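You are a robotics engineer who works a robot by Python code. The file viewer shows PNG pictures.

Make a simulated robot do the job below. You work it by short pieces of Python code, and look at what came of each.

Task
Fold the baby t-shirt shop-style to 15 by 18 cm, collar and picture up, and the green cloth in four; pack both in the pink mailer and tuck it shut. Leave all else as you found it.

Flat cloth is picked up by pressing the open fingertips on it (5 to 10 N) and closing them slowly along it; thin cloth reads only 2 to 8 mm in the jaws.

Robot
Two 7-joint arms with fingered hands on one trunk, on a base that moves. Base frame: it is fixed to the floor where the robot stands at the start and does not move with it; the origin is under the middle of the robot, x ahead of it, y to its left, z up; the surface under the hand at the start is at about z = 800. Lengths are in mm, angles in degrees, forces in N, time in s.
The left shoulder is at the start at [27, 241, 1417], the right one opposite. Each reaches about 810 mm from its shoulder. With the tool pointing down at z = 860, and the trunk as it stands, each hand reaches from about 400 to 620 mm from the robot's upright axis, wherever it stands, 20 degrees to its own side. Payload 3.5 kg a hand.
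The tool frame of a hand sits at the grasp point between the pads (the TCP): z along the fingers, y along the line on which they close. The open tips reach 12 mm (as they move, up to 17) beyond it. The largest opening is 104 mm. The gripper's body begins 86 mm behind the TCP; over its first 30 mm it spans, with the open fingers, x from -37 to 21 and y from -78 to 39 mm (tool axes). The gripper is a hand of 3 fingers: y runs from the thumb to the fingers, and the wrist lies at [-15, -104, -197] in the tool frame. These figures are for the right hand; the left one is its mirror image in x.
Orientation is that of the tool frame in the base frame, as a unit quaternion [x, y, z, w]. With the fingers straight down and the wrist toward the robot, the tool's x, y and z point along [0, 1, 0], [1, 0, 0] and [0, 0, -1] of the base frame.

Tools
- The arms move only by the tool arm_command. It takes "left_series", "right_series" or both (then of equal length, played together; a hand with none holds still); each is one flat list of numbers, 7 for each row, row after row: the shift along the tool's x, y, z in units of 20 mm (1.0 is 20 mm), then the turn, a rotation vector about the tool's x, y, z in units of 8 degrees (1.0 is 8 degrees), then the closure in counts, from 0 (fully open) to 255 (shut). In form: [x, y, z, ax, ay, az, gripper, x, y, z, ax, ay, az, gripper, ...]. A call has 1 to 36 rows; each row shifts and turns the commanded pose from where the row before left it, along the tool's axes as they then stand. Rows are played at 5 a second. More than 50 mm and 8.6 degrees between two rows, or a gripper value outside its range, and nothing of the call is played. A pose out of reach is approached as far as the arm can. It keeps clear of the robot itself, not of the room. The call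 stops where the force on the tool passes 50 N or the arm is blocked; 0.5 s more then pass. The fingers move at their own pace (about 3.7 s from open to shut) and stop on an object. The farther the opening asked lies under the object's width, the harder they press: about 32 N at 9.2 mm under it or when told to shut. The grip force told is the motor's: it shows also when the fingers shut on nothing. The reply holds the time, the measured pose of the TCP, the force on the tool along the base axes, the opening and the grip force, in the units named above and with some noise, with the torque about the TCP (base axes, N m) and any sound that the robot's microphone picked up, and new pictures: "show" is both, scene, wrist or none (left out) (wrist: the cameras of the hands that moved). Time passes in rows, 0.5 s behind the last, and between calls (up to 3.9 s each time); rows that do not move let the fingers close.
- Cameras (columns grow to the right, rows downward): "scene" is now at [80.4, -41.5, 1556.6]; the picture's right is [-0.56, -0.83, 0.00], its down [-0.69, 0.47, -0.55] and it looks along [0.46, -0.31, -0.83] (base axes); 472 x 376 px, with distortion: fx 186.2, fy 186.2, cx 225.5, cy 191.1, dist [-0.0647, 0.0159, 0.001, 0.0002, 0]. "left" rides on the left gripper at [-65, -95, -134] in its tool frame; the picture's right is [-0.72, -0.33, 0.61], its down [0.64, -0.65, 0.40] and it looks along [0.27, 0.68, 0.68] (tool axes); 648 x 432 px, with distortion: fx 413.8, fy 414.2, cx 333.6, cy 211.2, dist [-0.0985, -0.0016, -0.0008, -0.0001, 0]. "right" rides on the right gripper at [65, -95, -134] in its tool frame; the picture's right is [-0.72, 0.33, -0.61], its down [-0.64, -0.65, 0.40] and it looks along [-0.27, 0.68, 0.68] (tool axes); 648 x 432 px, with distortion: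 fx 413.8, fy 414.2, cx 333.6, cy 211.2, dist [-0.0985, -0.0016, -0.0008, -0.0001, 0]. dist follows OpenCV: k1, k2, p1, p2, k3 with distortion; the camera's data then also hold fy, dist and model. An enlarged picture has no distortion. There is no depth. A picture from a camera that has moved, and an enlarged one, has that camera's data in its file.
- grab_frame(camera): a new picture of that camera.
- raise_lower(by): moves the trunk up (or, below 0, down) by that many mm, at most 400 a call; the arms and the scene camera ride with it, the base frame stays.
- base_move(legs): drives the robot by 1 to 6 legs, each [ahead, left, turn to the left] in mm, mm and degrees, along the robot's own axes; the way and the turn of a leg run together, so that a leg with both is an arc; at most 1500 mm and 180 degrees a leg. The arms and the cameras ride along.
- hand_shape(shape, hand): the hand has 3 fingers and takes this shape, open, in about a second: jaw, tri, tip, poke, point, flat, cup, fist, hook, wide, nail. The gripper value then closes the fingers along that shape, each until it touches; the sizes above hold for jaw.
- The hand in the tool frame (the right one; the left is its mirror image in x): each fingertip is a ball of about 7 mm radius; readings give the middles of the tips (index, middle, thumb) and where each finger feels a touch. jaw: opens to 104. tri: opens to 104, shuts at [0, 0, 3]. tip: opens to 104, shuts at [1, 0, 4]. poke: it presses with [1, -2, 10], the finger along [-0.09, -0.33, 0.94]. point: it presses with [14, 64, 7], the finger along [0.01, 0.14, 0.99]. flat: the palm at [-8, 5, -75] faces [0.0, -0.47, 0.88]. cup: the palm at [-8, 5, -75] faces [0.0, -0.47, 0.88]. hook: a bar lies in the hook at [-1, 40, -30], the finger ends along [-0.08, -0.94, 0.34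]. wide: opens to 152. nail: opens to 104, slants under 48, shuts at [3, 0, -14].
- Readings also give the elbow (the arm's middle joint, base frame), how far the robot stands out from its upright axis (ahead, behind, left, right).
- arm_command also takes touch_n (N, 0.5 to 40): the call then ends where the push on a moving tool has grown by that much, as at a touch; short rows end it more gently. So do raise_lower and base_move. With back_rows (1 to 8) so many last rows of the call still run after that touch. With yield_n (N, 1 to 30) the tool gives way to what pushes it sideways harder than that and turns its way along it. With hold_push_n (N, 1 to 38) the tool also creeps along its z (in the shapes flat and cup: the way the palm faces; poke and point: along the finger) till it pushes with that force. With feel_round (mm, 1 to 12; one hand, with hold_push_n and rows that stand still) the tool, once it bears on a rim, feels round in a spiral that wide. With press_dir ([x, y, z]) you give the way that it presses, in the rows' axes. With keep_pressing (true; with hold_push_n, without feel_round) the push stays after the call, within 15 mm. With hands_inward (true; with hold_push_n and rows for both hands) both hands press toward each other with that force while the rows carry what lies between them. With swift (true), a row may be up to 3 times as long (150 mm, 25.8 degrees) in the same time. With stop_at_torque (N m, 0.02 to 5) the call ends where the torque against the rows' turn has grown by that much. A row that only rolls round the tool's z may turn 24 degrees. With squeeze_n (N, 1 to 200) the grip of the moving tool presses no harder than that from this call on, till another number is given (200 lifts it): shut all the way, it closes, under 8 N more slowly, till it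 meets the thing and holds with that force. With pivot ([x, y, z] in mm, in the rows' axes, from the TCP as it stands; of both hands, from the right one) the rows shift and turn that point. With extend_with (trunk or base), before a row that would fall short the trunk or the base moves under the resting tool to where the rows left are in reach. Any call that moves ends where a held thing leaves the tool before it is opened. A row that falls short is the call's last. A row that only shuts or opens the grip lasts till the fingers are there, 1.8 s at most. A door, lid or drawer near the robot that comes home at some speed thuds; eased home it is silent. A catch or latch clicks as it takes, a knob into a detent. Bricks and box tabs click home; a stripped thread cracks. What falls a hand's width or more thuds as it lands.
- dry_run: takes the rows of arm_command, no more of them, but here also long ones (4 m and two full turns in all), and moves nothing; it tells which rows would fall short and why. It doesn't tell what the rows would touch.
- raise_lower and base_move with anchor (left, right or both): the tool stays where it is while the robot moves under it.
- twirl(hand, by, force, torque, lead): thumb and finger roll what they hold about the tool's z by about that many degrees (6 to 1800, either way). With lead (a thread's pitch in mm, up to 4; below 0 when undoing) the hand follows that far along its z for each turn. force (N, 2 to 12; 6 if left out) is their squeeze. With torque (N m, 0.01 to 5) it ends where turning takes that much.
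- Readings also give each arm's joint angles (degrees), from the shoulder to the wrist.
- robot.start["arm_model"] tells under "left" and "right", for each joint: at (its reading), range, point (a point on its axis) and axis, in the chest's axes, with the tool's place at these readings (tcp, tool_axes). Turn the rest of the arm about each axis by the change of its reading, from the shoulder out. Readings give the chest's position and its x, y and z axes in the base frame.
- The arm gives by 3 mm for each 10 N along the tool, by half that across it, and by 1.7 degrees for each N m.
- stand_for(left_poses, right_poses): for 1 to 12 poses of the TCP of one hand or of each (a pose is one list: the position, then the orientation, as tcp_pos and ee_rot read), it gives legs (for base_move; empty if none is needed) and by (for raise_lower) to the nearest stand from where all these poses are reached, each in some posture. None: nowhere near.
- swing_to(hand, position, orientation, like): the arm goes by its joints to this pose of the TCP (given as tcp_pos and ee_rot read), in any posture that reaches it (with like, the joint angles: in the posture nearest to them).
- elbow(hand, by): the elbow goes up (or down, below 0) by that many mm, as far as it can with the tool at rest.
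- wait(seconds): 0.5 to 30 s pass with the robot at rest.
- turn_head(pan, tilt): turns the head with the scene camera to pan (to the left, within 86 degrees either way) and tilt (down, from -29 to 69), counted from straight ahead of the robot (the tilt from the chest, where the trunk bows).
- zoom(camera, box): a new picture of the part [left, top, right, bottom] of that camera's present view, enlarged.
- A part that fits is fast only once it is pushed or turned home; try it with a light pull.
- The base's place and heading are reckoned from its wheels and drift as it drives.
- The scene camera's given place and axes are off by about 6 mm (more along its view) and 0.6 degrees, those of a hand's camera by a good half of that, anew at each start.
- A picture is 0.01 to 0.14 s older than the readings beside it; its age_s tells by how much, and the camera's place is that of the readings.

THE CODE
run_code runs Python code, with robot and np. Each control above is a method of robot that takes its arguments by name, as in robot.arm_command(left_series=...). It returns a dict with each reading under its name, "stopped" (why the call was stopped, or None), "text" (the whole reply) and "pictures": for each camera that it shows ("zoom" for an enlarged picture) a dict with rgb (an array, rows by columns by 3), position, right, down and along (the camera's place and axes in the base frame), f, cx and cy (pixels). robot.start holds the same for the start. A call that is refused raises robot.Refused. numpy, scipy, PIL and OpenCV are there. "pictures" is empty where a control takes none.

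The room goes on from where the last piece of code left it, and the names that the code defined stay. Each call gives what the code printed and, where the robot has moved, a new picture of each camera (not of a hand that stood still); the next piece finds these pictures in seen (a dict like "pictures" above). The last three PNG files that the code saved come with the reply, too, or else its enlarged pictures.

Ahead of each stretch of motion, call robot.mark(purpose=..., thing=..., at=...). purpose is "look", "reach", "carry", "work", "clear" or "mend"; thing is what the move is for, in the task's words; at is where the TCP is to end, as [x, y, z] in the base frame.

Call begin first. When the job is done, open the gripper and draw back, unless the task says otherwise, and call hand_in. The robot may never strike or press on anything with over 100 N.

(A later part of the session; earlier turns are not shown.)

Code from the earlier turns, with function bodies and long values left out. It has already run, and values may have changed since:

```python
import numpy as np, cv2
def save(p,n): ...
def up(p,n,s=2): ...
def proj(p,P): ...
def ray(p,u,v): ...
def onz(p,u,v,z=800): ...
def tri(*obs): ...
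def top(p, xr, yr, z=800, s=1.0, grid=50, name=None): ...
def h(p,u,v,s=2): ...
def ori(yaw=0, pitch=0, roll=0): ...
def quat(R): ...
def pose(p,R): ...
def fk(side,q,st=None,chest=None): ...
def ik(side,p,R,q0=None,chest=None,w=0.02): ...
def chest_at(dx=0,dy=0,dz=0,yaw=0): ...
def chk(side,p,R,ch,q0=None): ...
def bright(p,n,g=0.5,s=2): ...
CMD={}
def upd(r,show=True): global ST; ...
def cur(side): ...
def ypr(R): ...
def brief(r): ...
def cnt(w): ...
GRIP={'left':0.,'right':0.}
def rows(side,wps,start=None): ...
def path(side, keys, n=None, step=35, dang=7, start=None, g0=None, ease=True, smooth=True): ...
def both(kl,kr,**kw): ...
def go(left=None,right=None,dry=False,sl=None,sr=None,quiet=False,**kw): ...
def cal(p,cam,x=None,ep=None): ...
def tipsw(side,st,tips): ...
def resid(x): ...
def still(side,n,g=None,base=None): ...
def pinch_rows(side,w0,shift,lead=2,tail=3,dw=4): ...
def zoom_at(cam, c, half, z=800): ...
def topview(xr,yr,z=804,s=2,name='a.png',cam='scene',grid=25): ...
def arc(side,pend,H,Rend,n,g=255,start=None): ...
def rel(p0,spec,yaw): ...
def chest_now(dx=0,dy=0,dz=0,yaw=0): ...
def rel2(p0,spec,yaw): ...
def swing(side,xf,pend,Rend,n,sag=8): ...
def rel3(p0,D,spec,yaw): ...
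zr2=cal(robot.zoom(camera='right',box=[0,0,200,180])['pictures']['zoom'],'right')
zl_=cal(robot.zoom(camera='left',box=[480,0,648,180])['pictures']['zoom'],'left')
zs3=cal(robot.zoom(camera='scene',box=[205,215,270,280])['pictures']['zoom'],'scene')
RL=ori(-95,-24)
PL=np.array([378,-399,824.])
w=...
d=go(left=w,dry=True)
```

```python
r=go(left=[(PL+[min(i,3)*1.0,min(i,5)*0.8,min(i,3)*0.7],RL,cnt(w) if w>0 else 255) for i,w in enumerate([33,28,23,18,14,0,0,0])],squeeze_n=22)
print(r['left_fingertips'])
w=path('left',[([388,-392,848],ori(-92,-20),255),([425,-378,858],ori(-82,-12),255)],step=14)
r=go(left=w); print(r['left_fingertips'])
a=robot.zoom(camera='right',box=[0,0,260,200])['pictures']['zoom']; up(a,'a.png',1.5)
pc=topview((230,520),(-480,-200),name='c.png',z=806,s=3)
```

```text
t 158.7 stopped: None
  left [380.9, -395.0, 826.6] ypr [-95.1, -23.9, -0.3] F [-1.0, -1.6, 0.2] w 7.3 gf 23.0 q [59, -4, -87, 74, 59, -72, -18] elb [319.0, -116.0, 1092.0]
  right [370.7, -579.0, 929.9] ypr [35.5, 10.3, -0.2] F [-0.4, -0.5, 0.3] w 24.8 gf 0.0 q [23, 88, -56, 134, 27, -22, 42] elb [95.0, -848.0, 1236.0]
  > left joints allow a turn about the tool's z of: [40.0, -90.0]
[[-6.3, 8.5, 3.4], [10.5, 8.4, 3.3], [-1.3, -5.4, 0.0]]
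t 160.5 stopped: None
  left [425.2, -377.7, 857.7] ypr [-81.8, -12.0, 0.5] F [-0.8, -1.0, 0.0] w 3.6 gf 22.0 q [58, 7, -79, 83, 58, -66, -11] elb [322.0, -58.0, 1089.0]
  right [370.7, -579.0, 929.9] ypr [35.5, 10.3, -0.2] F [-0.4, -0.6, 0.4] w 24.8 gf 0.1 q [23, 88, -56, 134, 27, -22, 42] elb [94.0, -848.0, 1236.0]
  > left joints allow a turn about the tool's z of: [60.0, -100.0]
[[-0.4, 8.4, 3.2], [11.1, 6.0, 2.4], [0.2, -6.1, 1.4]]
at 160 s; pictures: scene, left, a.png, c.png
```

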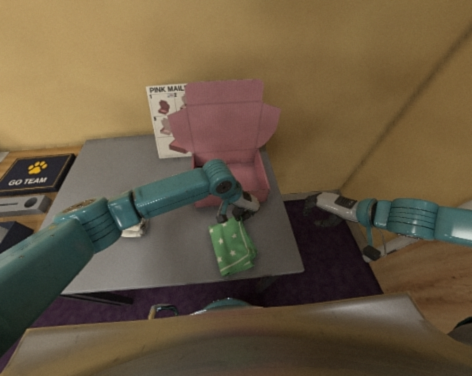

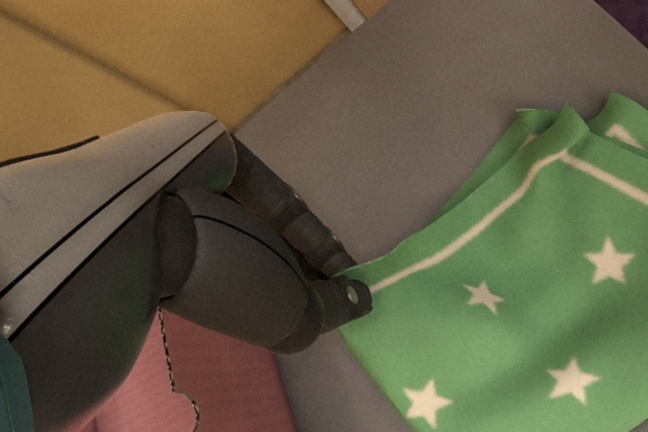

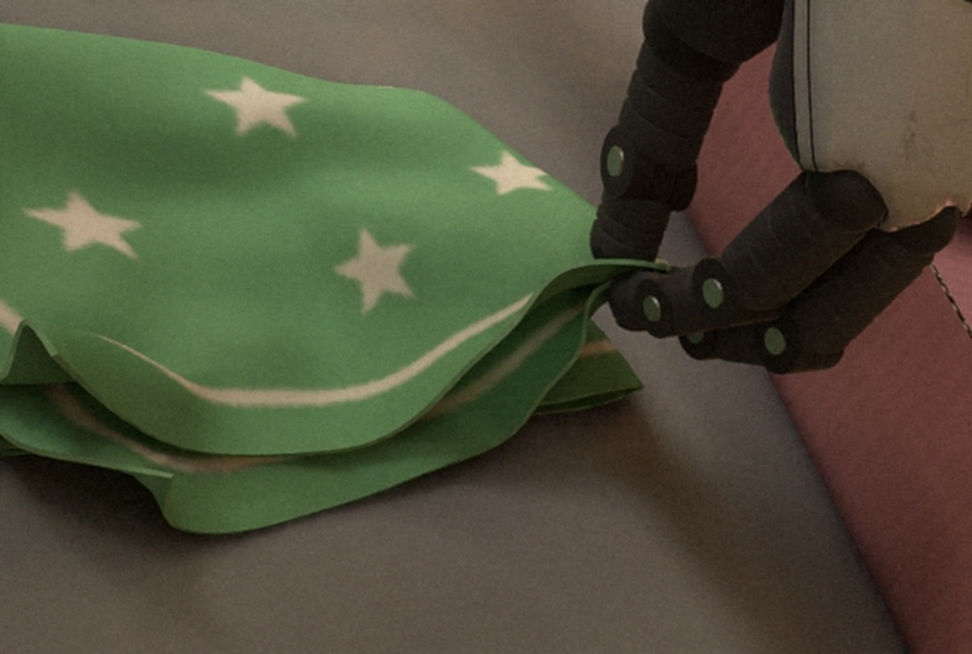

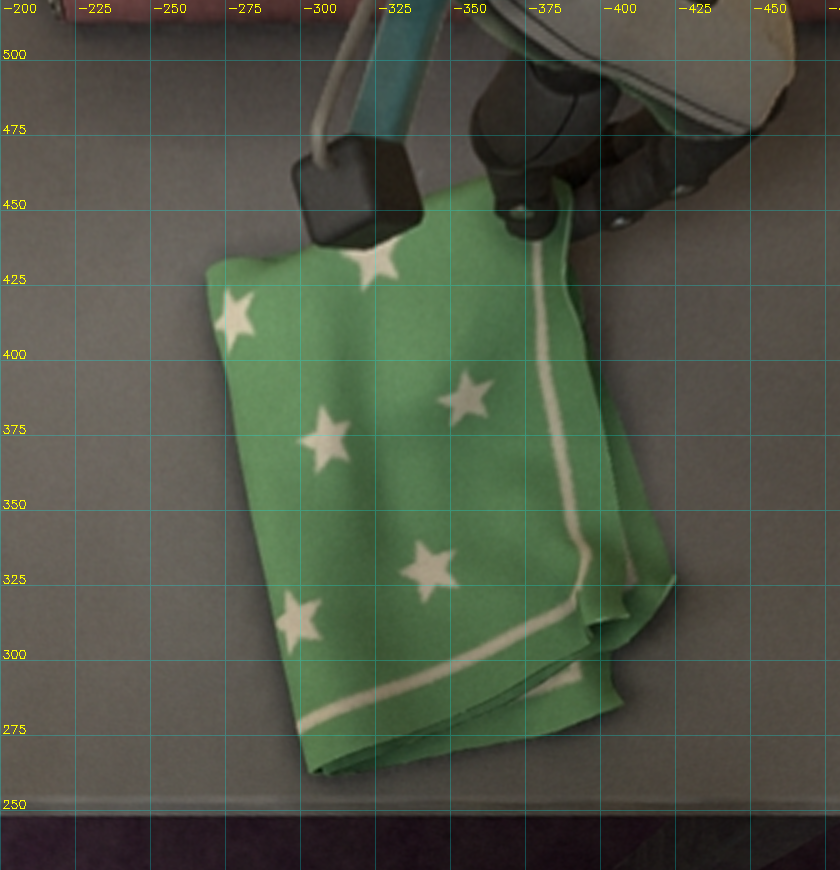

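```python
robot.mark(purpose='mend',thing='green cloth, near corners of upper half',at=[331,-406,817])
RR=ori(72,11); PR=np.array([331,-407,817.]); D=np.array([np.cos(np.radians(72)),np.sin(np.radians(72)),0])
w=path('right',[([335,-470,880],ori(62,11),cnt(42)),(PR-D*8+[0,0,22],RR,cnt(45)),(PR-D*3+[0,0,1],RR,cnt(45)),(PR,RR,cnt(45))],step=24)
d=go(right=w,dry=True)
if 'every row is in reach' in d['text']:
    r=go(right=w); print(r['right_fingertips'])
    a=robot.zoom(camera='right',box=[150,160,430,410])['pictures']['zoom']; up(a,'a.png',1.5)
```

```text
every row is in reach
right fingertips at the last pose, as now bent (base frame): [[332.0, -387.0, 818.0], [348.0, -392.0, 818.0], [325.0, -425.0, 812.0]]
t 163.2 stopped: None
  left [424.9, -377.9, 857.7] ypr [-81.9, -12.0, 0.5] F [-0.7, -0.9, 0.2] w 3.6 gf 21.8 q [58, 7, -79, 83, 58, -66, -11] elb [322.0, -58.0, 1089.0]
  right [330.7, -407.0, 818.1] ypr [71.9, 11.0, 0.4] F [-0.6, -0.3, 1.3] w 42.8 gf 0.1 q [36, 54, -78, 116, 53, -26, -14] elb [178.0, -774.0, 1094.0]
  > right_touch: [-, -, [3.8, -33.3, 11.0]]
  > right joints allow a turn about the tool's z of: [110.0, -110.0]
[[5.2, 28.7, 4.6], [-11.5, 28.9, 4.0], [0.3, -30.3, 3.5]]
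at 163 s; pictures: scene, right, a.png
```

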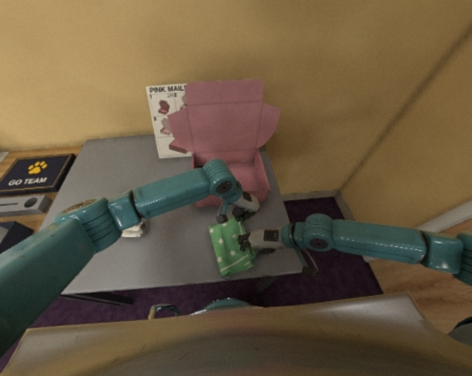

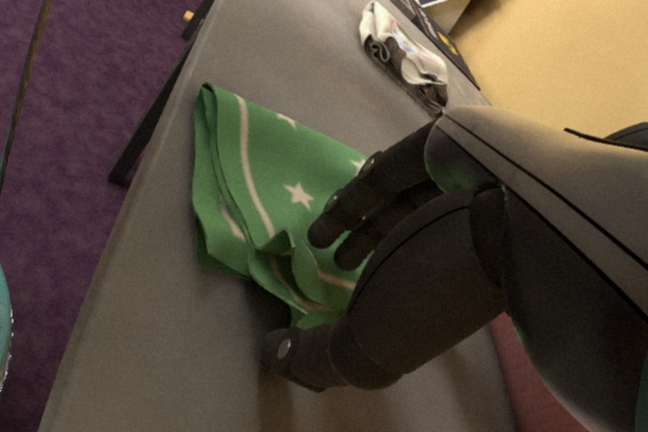

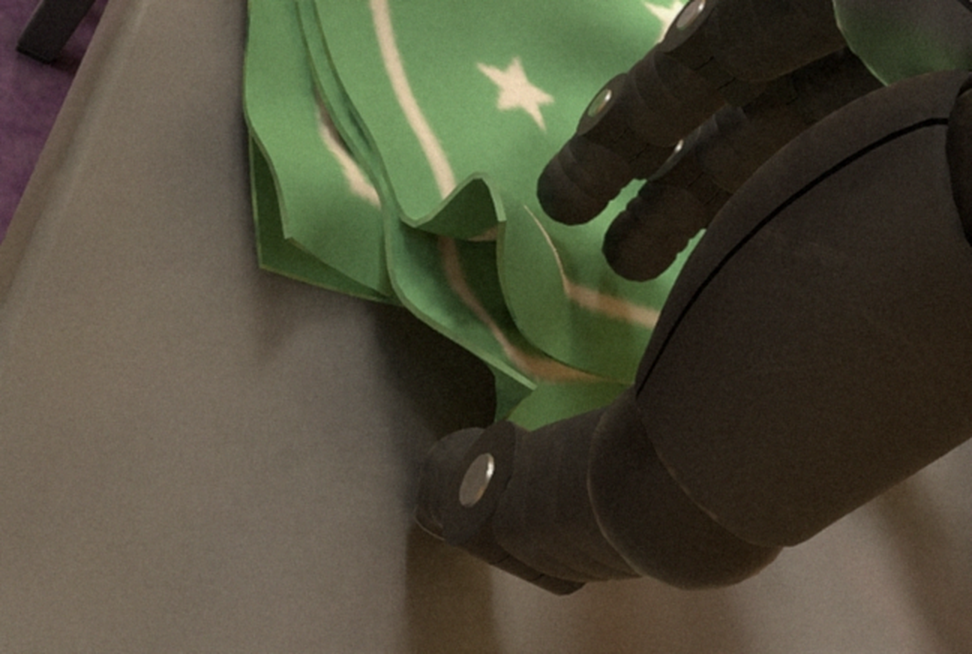

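```python
PR=np.array([330.7,-407,817.5])
spec=[(39,2,0.3),(34,4,1),(29,6,2),(24,8,3),(19,9.5,4),(14,11,5),(0,12,5.5),(0,12,5.5),(0,12,5.5)]
r=go(right=[(PR+D*s+[0,0,dz],RR,cnt(w) if w>0 else 255) for w,s,dz in spec],squeeze_n=22); print(r['right_fingertips'])
w=path('right',[([328,-392,840],ori(82,11),255),([318,-385,858],ori(96,10),255)],step=12,dang=6)
r=go(right=w); print(r['right_fingertips'])
pc=topview((230,520),(-480,-200),name='c.png',z=806,s=3)
a=robot.zoom(camera='right',box=[130,120,430,410])['pictures']['zoom']; up(a,'a.png',1.5)
a=robot.zoom(camera='left',box=[300,40,648,430])['pictures']['zoom']; up(a,'b.png',1.5)
```

```text
t 165.4 stopped: None
  left [424.9, -377.9, 857.6] ypr [-81.9, -12.0, 0.5] F [-0.6, -1.1, -0.1] w 3.6 gf 22.9 q [58, 7, -79, 83, 58, -66, -11] elb [322.0, -58.0, 1089.0]
  right [335.4, -395.4, 823.2] ypr [71.9, 11.2, -0.2] F [-0.6, -0.7, -0.4] w 0.0 gf 5.1 q [35, 52, -77, 116, 51, -28, -12] elb [181.0, -767.0, 1087.0]
  > right joints allow a turn about the tool's z of: [110.0, -100.0]
[[6.1, 6.6, 4.7], [-10.6, 5.7, 5.4], [0.0, -8.8, 4.8]]
t 167.1 stopped: None
  left [424.6, -377.7, 857.5] ypr [-81.9, -12.0, 0.5] F [-1.5, -1.0, 0.1] w 3.6 gf 21.9 q [58, 7, -79, 82, 58, -65, -11] elb [322.0, -58.0, 1089.0]
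  right [317.6, -384.3, 857.8] ypr [96.0, 10.0, -0.1] F [0.5, -0.2, -0.3] w 0.0 gf 22.6 q [53, 49, -88, 115, 86, -36, -47] elb [232.0, -759.0, 1121.0]
  > right joints allow a turn about the tool's z of: [140.0, -70.0]
[[7.8, 4.0, 4.7], [-11.2, 1.5, 4.0], [0.3, -5.9, 4.0]]
at 167 s; pictures: scene, right, c.png, a.png, b.png
```

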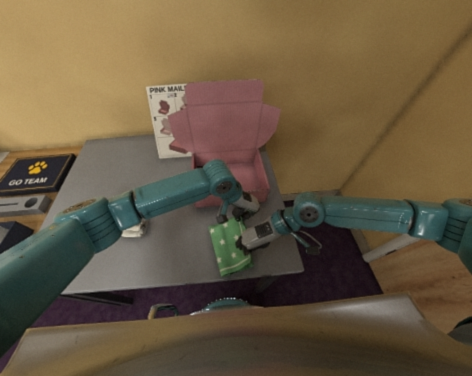

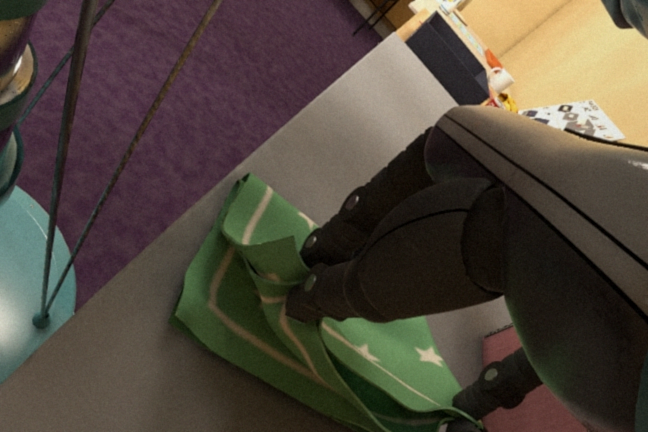

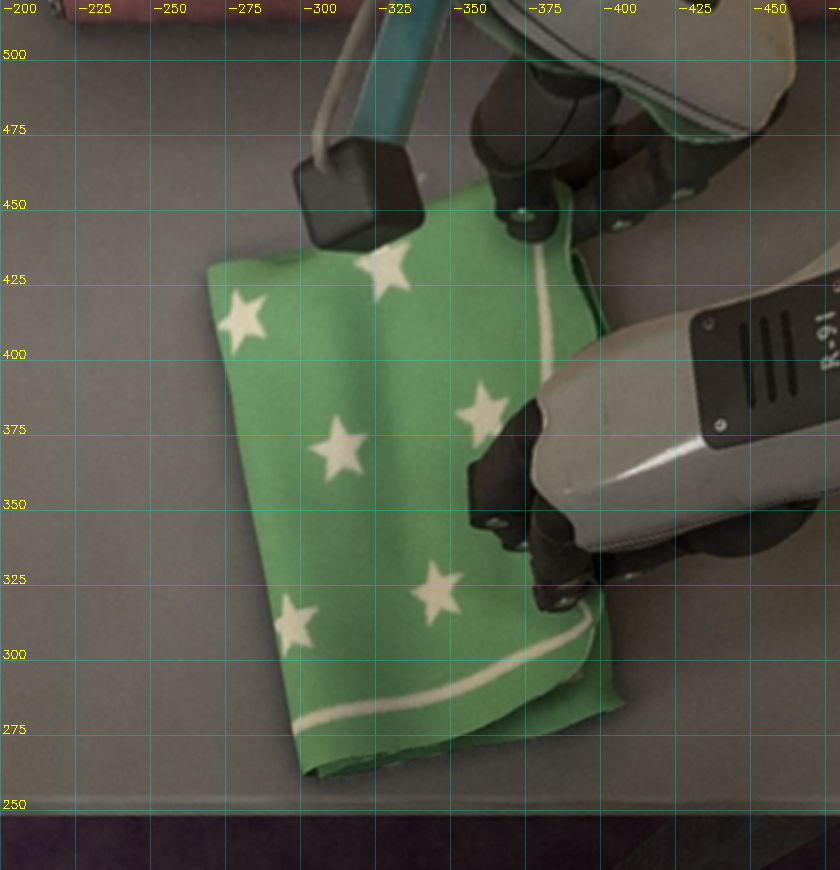

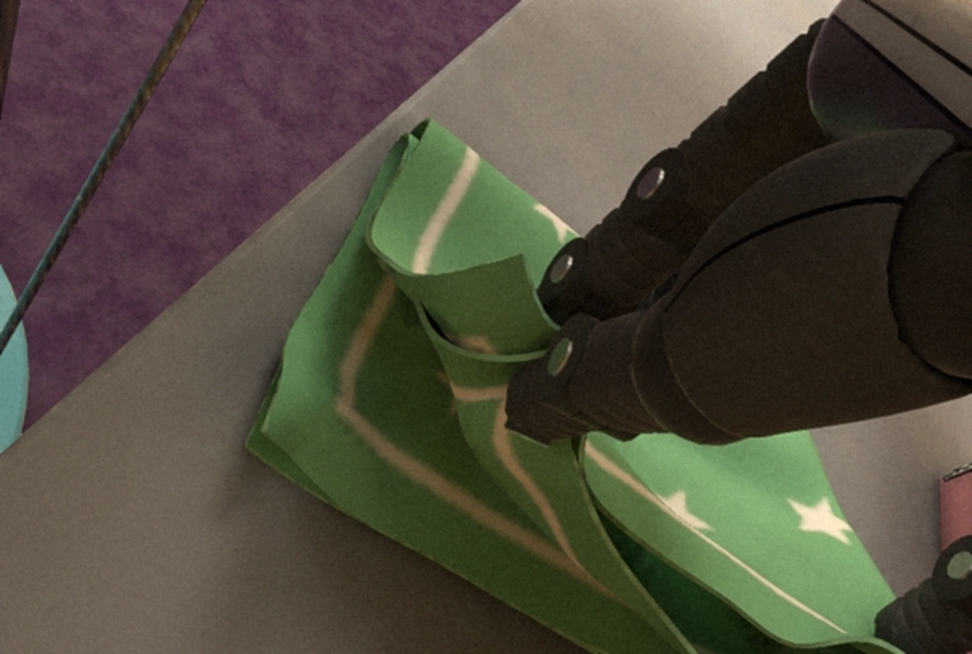

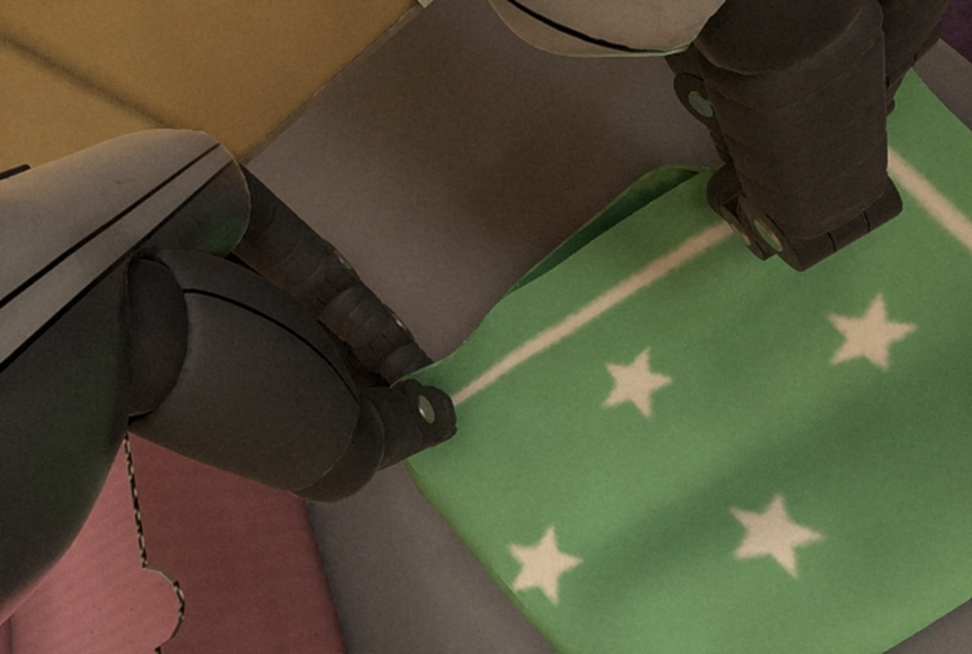

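```python
O=np.array([286,-408,0.]); EU=np.array([.979,.204,0]); EV=np.array([-.204,.979,0])
def uv(u,v,z): return O+EU*u+EV*v+[0,0,z]
robot.mark(purpose='work',thing='green cloth, second fold',at=[430,-355,822])
wl,wr=both([(uv(149,70,880),ori(-79,-6),255),(uv(150,125,884),ori(-78,0),255)],[(uv(27,68,880),ori(100,5),255),(uv(23,125,884),ori(101,0),255)],step=18)
wl2,wr2=[path(s,k,n=9,start=w[-1][:2],g0=255) for s,k,w in(('left',[(uv(150,85,882),ori(-78,-8),255),(uv(150,48,858),ori(-78,-16),255),(uv(150,28,826),ori(-78,-20),255)],wl),('right',[(uv(23,85,882),ori(101,8),255),(uv(23,48,858),ori(101,17),255),(uv(23,28,826),ori(101,22),255)],wr))]
d=go(wl+wl2,wr+wr2,dry=True)
if 'every row is in reach' in d['text']:
    r=go(wl,wr)
    pc=topview((230,520),(-480,-200),name='c.png',z=803,s=3)
    _=top(cal(robot.grab_frame(camera='left')['pictures']['left'],'left'),(240,480),(-440,-220),z=803,s=3,grid=25,name='a.png')
```

```text
every row is in reach
left fingertips at the last pose, as now bent (base frame): [[427.0, -357.0, 821.0], [439.0, -353.0, 821.0], [426.0, -345.0, 827.0]]
right fingertips at the last pose, as now bent (base frame): [[295.0, -372.0, 823.0], [313.0, -371.0, 823.0], [304.0, -380.0, 820.0]]
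t 169.5 stopped: None
  left [404.5, -255.6, 883.7] ypr [-78.1, 0.2, -0.4] F [-6.1, -1.8, -0.7] w 3.1 gf 21.8 q [51, 38, -72, 110, 64, -54, -14] elb [266.0, 97.0, 1095.0]
  right [285.8, -280.5, 885.2] ypr [100.8, -0.2, -0.6] F [6.4, 1.1, 0.4] w 0.0 gf 22.3 q [58, 27, -89, 118, 61, -55, -13] elb [296.0, -659.0, 1095.0]
  > left joints allow a turn about the tool's z of: [170.0, -70.0]
  > right joints allow a turn about the tool's z of: [20.0, -90.0]
at 169 s; pictures: scene, right, left, c.png, a.png
```

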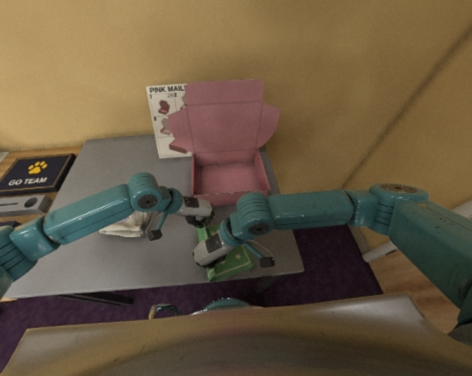

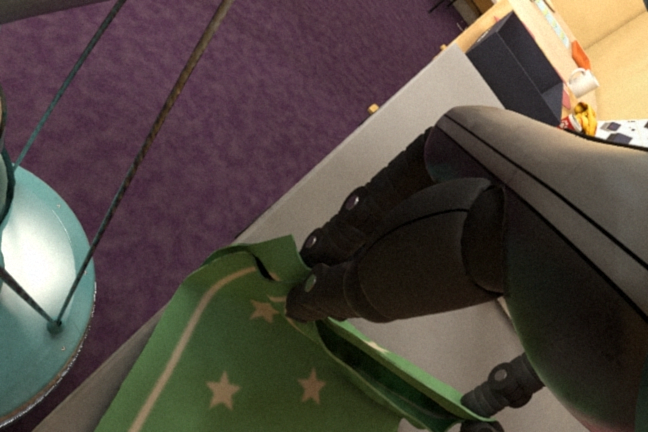

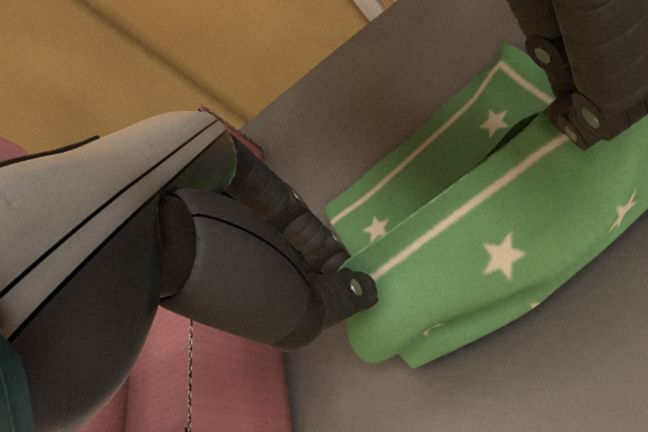

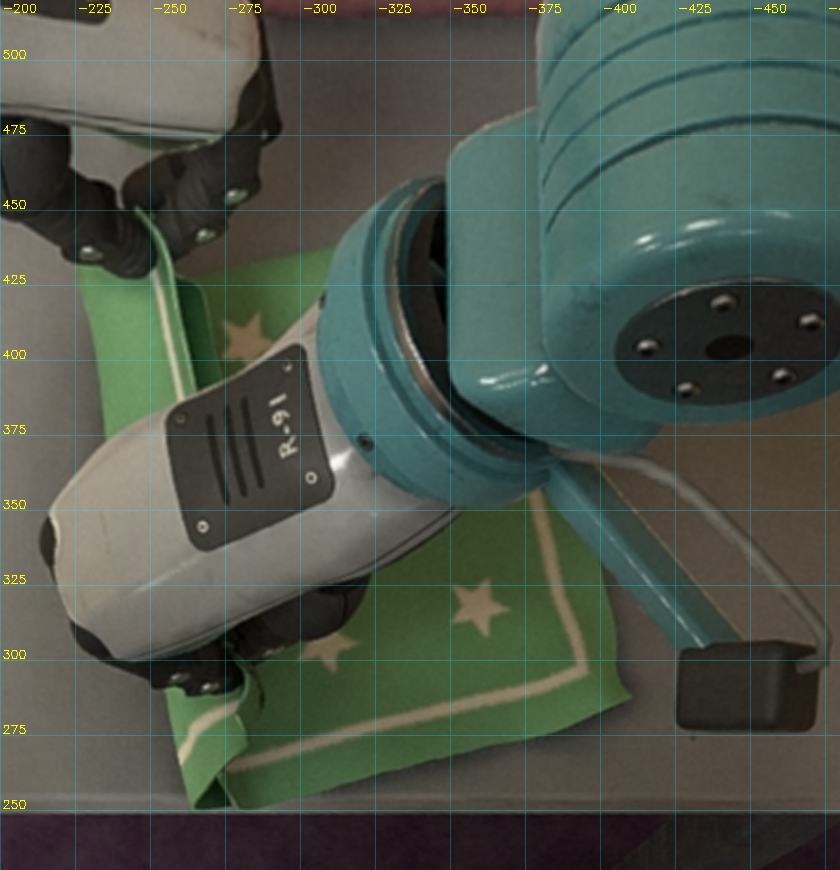

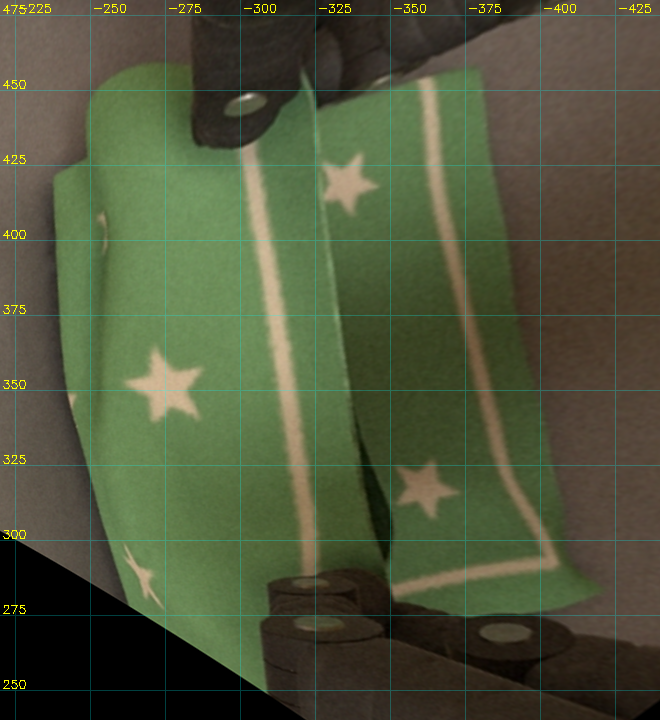

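```python
sL,sR=CMD['left'],CMD['right']
wl2,wr2=[path(s,k,n=10,start=st,g0=255) for s,k,st in(('left',[(uv(146,112,886),ori(-78,-2),255),(uv(146,80,880),ori(-78,-8),255),(uv(146,48,856),ori(-78,-16),255),(uv(146,30,826),ori(-78,-20),255)],sL),('right',[(uv(32,112,886),ori(101,2),255),(uv(32,80,880),ori(101,8),255),(uv(32,48,856),ori(101,17),255),(uv(32,30,826),ori(101,22),255)],sR))]
r=go(wl2,wr2,sl=sL,sr=sR)
pc=topview((230,520),(-480,-200),name='c.png',z=806,s=3)
_=top(cal(robot.grab_frame(camera='left')['pictures']['left'],'left'),(240,480),(-440,-220),z=806,s=3,grid=25,name='a.png')
a=robot.zoom(camera='right',box=[130,120,430,410])['pictures']['zoom']; up(a,'b.png',1.5)
```

```text
t 172.0 stopped: None
  left [422.9, -348.9, 825.5] ypr [-78.0, -19.8, -0.2] F [-1.6, -0.8, 0.6] w 0.0 gf 22.1 q [57, 7, -81, 78, 55, -69, -8] elb [319.0, -62.0, 1084.0]
  right [311.5, -372.5, 826.3] ypr [100.8, 22.1, 0.0] F [-0.5, 0.8, -1.0] w 0.0 gf 21.9 q [41, 46, -79, 102, 112, -39, -84] elb [210.0, -746.0, 1083.0]
  > left joints allow a turn about the tool's z of: [50.0, -80.0]
  > right joints allow a turn about the tool's z of: [20.0, -90.0]
at 172 s; pictures: scene, right, left, c.png, a.png, b.png
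```

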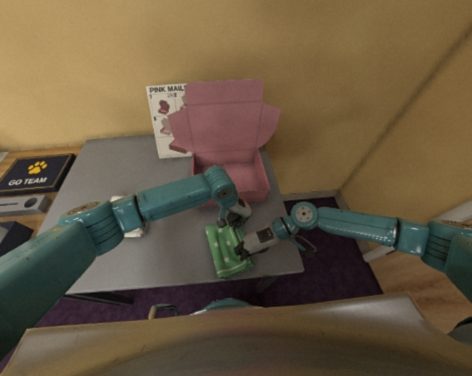

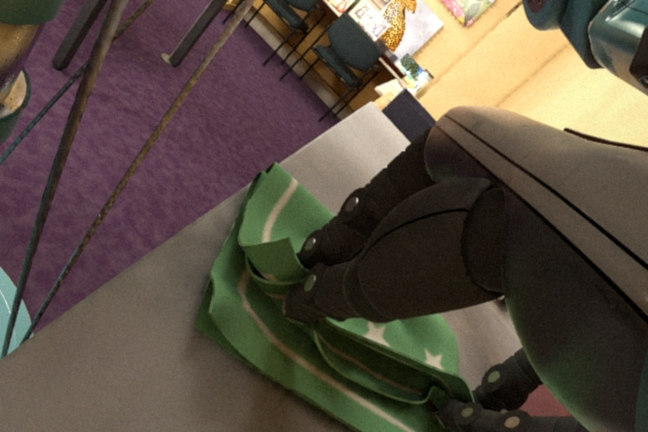

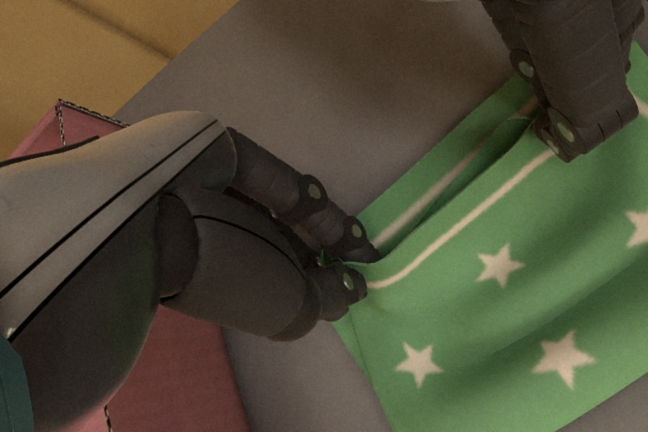

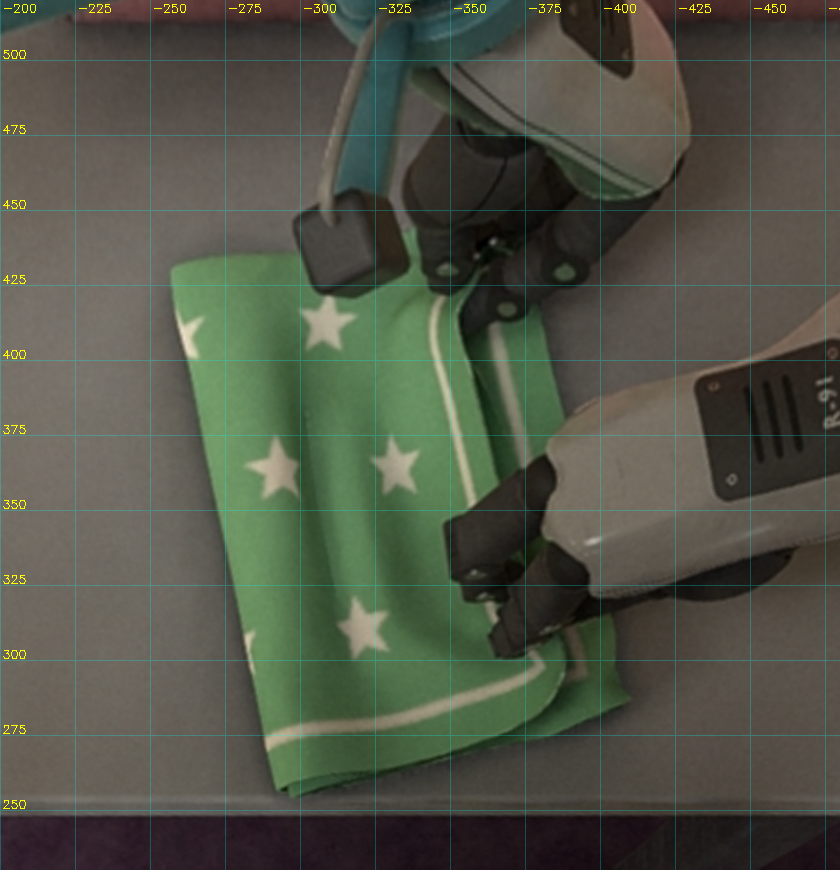

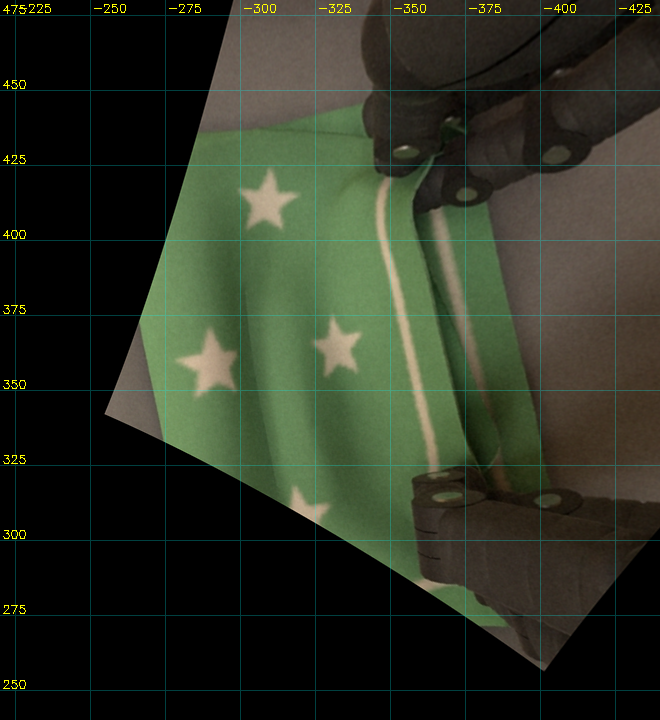

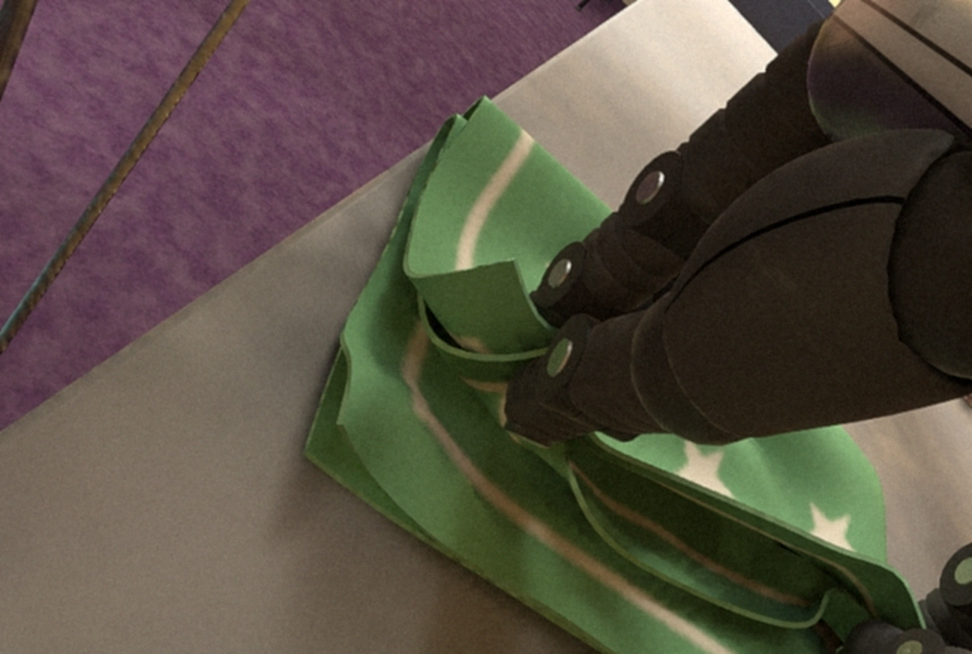

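```python
U,V=EU,EV
wl=rel2([423,-349,825],[(2,-2,-1,-20,255),(4,-4,-2,-20,255),(5,-5,-2,-17,cnt(14)),(5,-8,-1,-12,cnt(19)),(5,-12,0,-6,cnt(24)),(5,-19,0,-1,cnt(24)),(5,-29,1,2,cnt(24)),(5,-40,2,3,cnt(24)),(5,-50,8,3,cnt(24)),(5,-52,26,3,cnt(24)),(5,-44,48,2,cnt(24))],-78)
wr=rel2([311.5,-372.5,826],[(1,-4,-2,22,255),(2,-7,-3,22,255),(2,-8,-2,18,cnt(14)),(2,-11,-1,13,cnt(19)),(2,-15,0,7,cnt(24)),(1,-22,0,2,cnt(24)),(0,-32,1,-2,cnt(24)),(-1,-43,2,-3,cnt(24)),(-1,-53,8,-3,cnt(24)),(-1,-56,26,-3,cnt(24)),(-1,-52,48,-2,cnt(24))],101)
d=go(wl,wr,dry=True)
robot.mark(purpose='clear',thing='green cloth',at=[437,-391,873])
if 'every row is in reach' in d['text']:
    r=go(wl,wr)
    pc=topview((230,520),(-480,-200),name='c.png',z=806,s=3)
```

```text
every row is in reach
left fingertips at the last pose, as now bent (base frame): [[427.0, -400.0, 870.0], [447.0, -387.0, 873.0], [436.0, -393.0, 873.0]]
right fingertips at the last pose, as now bent (base frame): [[313.0, -421.0, 870.0], [332.0, -421.0, 870.0], [322.0, -430.0, 869.0]]
t 174.7 stopped: None
  left [436.6, -391.4, 873.8] ypr [-77.9, 2.0, 0.3] F [0.0, -0.1, -0.2] w 23.1 gf 0.0 q [54, 13, -75, 88, 57, -54, -11] elb [308.0, -27.0, 1076.0]
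  right [320.5, -424.1, 874.5] ypr [101.1, -2.1, 0.2] F [-0.3, 0.0, -0.2] w 26.4 gf 0.2 q [61, 51, -90, 119, 80, -49, -40] elb [247.0, -764.0, 1147.0]
  > left joints allow a turn about the tool's z of: [80.0, -80.0]
  > right joints allow a turn about the tool's z of: [110.0, -90.0]
at 175 s; pictures: scene, right, left, c.png
```

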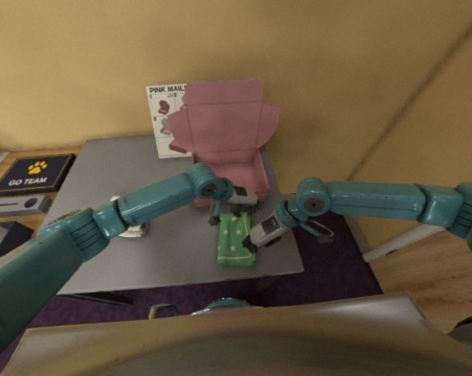

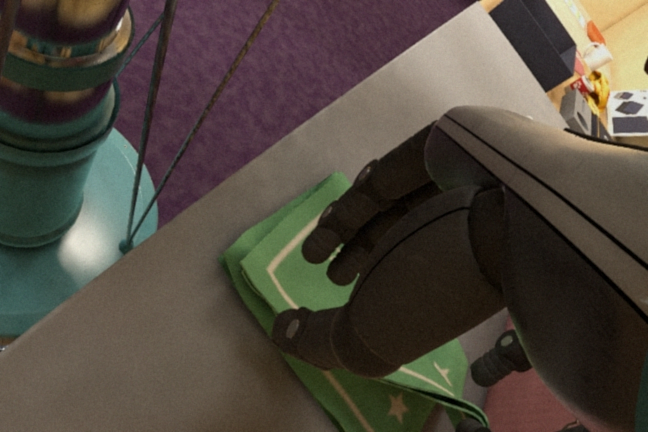

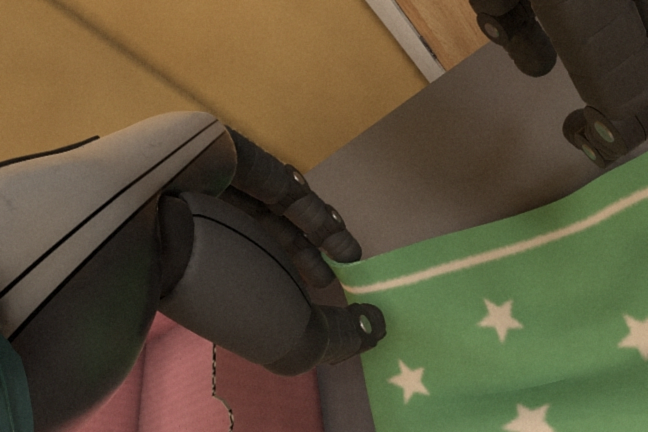

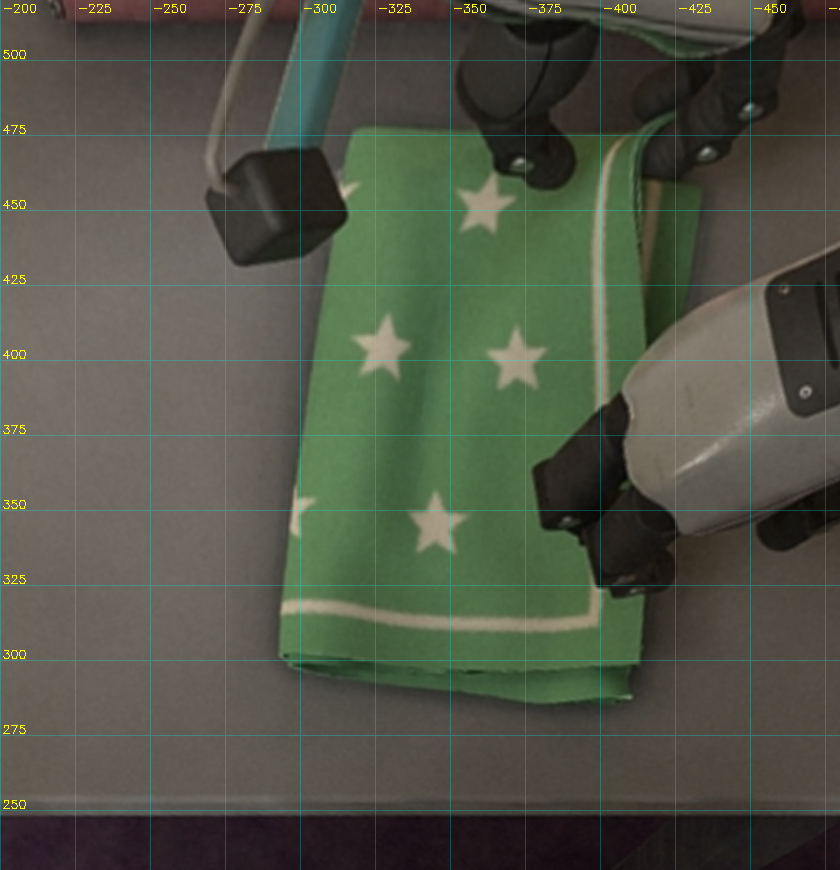

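```python
print(r['left_fingertips'])
a=robot.zoom(camera='left',box=[270,180,420,330])['pictures']['zoom']; up(a,'a.png',1.5)
a=robot.zoom(camera='right',box=[400,310,560,432])['pictures']['zoom']; up(a,'b.png',1.5)
a=robot.zoom(camera='scene',box=[222,190,272,230])['pictures']['zoom']; up(a,'c.png',2)
```

```text
[[-5.9, 17.5, 2.4], [11.3, 18.0, 2.9], [-0.8, -12.9, 0.9]]
at 175 s; pictures: a.png, b.png, c.png
```

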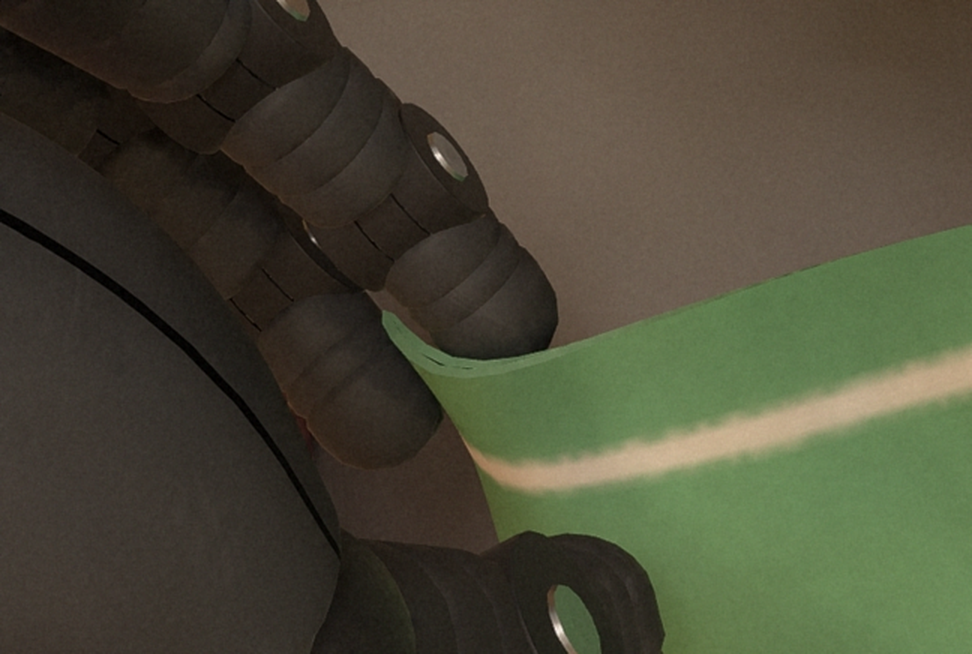

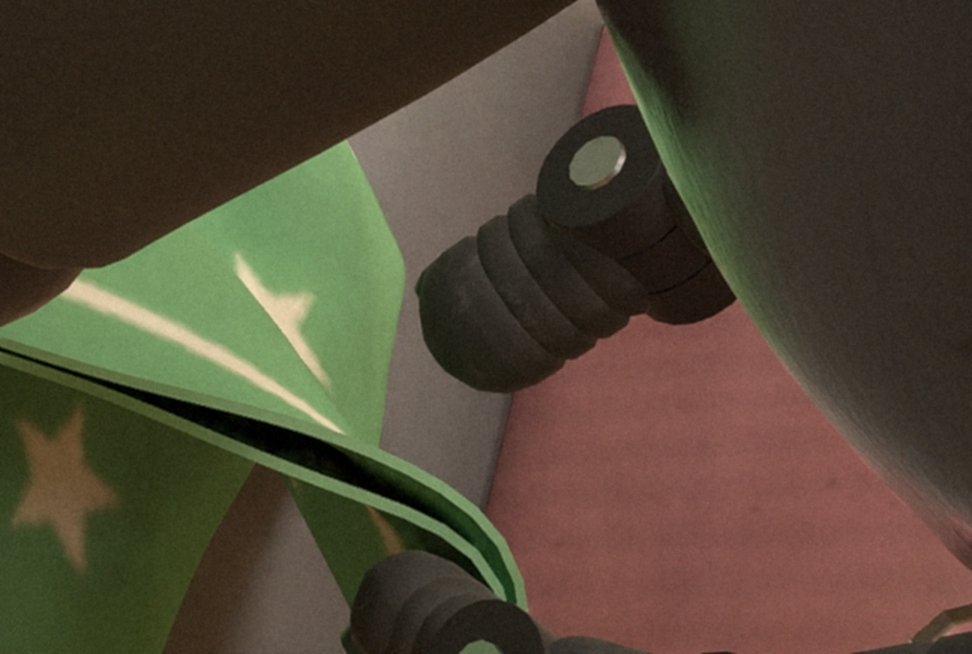

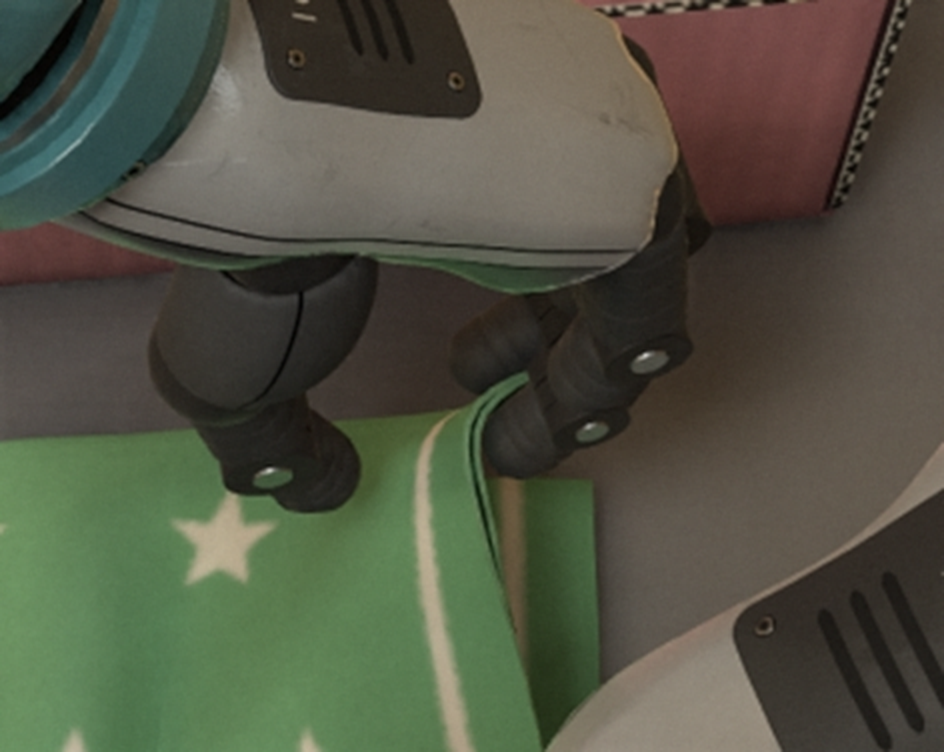

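```python
robot.mark(purpose='mend',thing='green cloth, free the caught corner',at=[444,-402,846])
r=go(left=path('left',[([444,-402,846],ori(-84,2),cnt(24))],n=4),quiet=True)
r=upd(robot.hand_shape(shape='tip',hand='left')); GRIP['left']=0; print(r['left_fingertips'])
pc=topview((230,520),(-500,-220),name='c.png',z=806,s=3)
```

```text
t 177.0 stopped: None
  left [444.0, -402.2, 846.0] ypr [-84.0, 1.8, -0.3] F [0.3, -0.1, 0.5] w 92.7 gf 0.0 q [54, 9, -76, 77, 65, -51, -25] elb [310.0, -50.0, 1074.0]
  right [320.3, -424.0, 874.0] ypr [101.1, -2.0, 0.3] F [-0.3, -0.1, -0.2] w 26.4 gf 0.1 q [61, 51, -90, 119, 80, -49, -40] elb [247.0, -764.0, 1147.0]
[[0.1, 58.2, 2.3], [9.3, -3.6, -44.4], [0.3, -58.5, 2.1]]
at 177 s; pictures: scene, left, c.png
```

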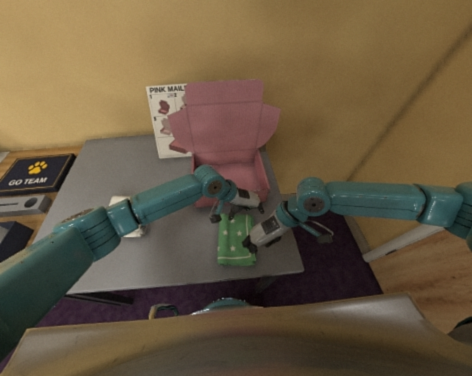

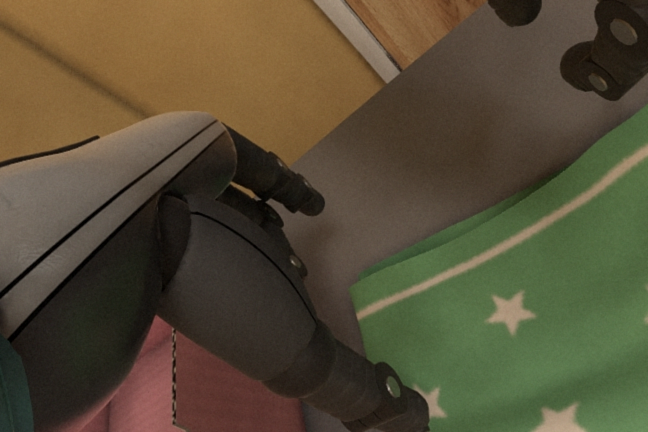

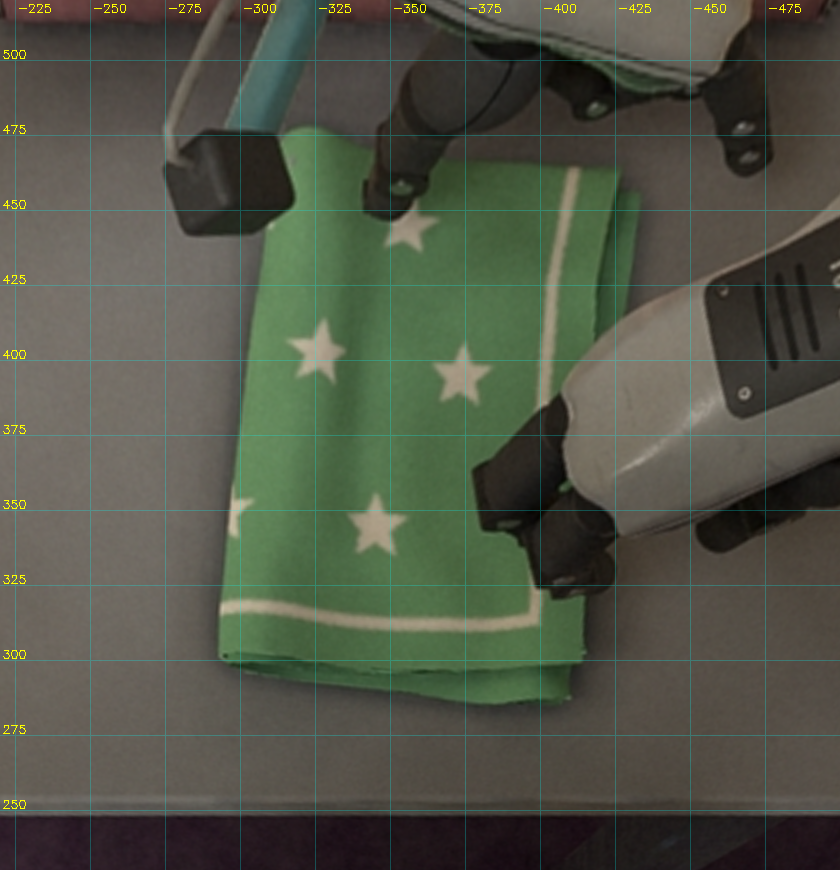

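```python
RODS1=cal(robot.grab_frame(camera='right')['pictures']['right'],'right')
robot.mark(purpose='reach',thing='green cloth, second fold',at=[434,-326,816])
wl,wr=both([([440,-365,872],ori(-85,4),0),([434,-326,866],ori(-85,5),0)],[([330,-370,876],ori(92,-4),cnt(34)),([340,-314,866],ori(83,-5),cnt(38))],n=5)
r=go(wl,wr,quiet=True)
r=upd(robot.hand_shape(shape='jaw',hand='left'),False); GRIP['left']=0
r=go(left=still('left',3,cnt(38)),quiet=True)
print(r['left_gripper_width'])
_=top(cal(robot.grab_frame(camera='left')['pictures']['left'],'left'),(270,500),(-450,-260),z=808,s=3.5,grid=25,name='a.png')
_=top(cal(robot.grab_frame(camera='right')['pictures']['right'],'right'),(270,500),(-450,-260),z=808,s=3.5,grid=25,name='b.png')
```

```text
38.5
at 181 s; pictures: scene, right, left, a.png, b.png
```

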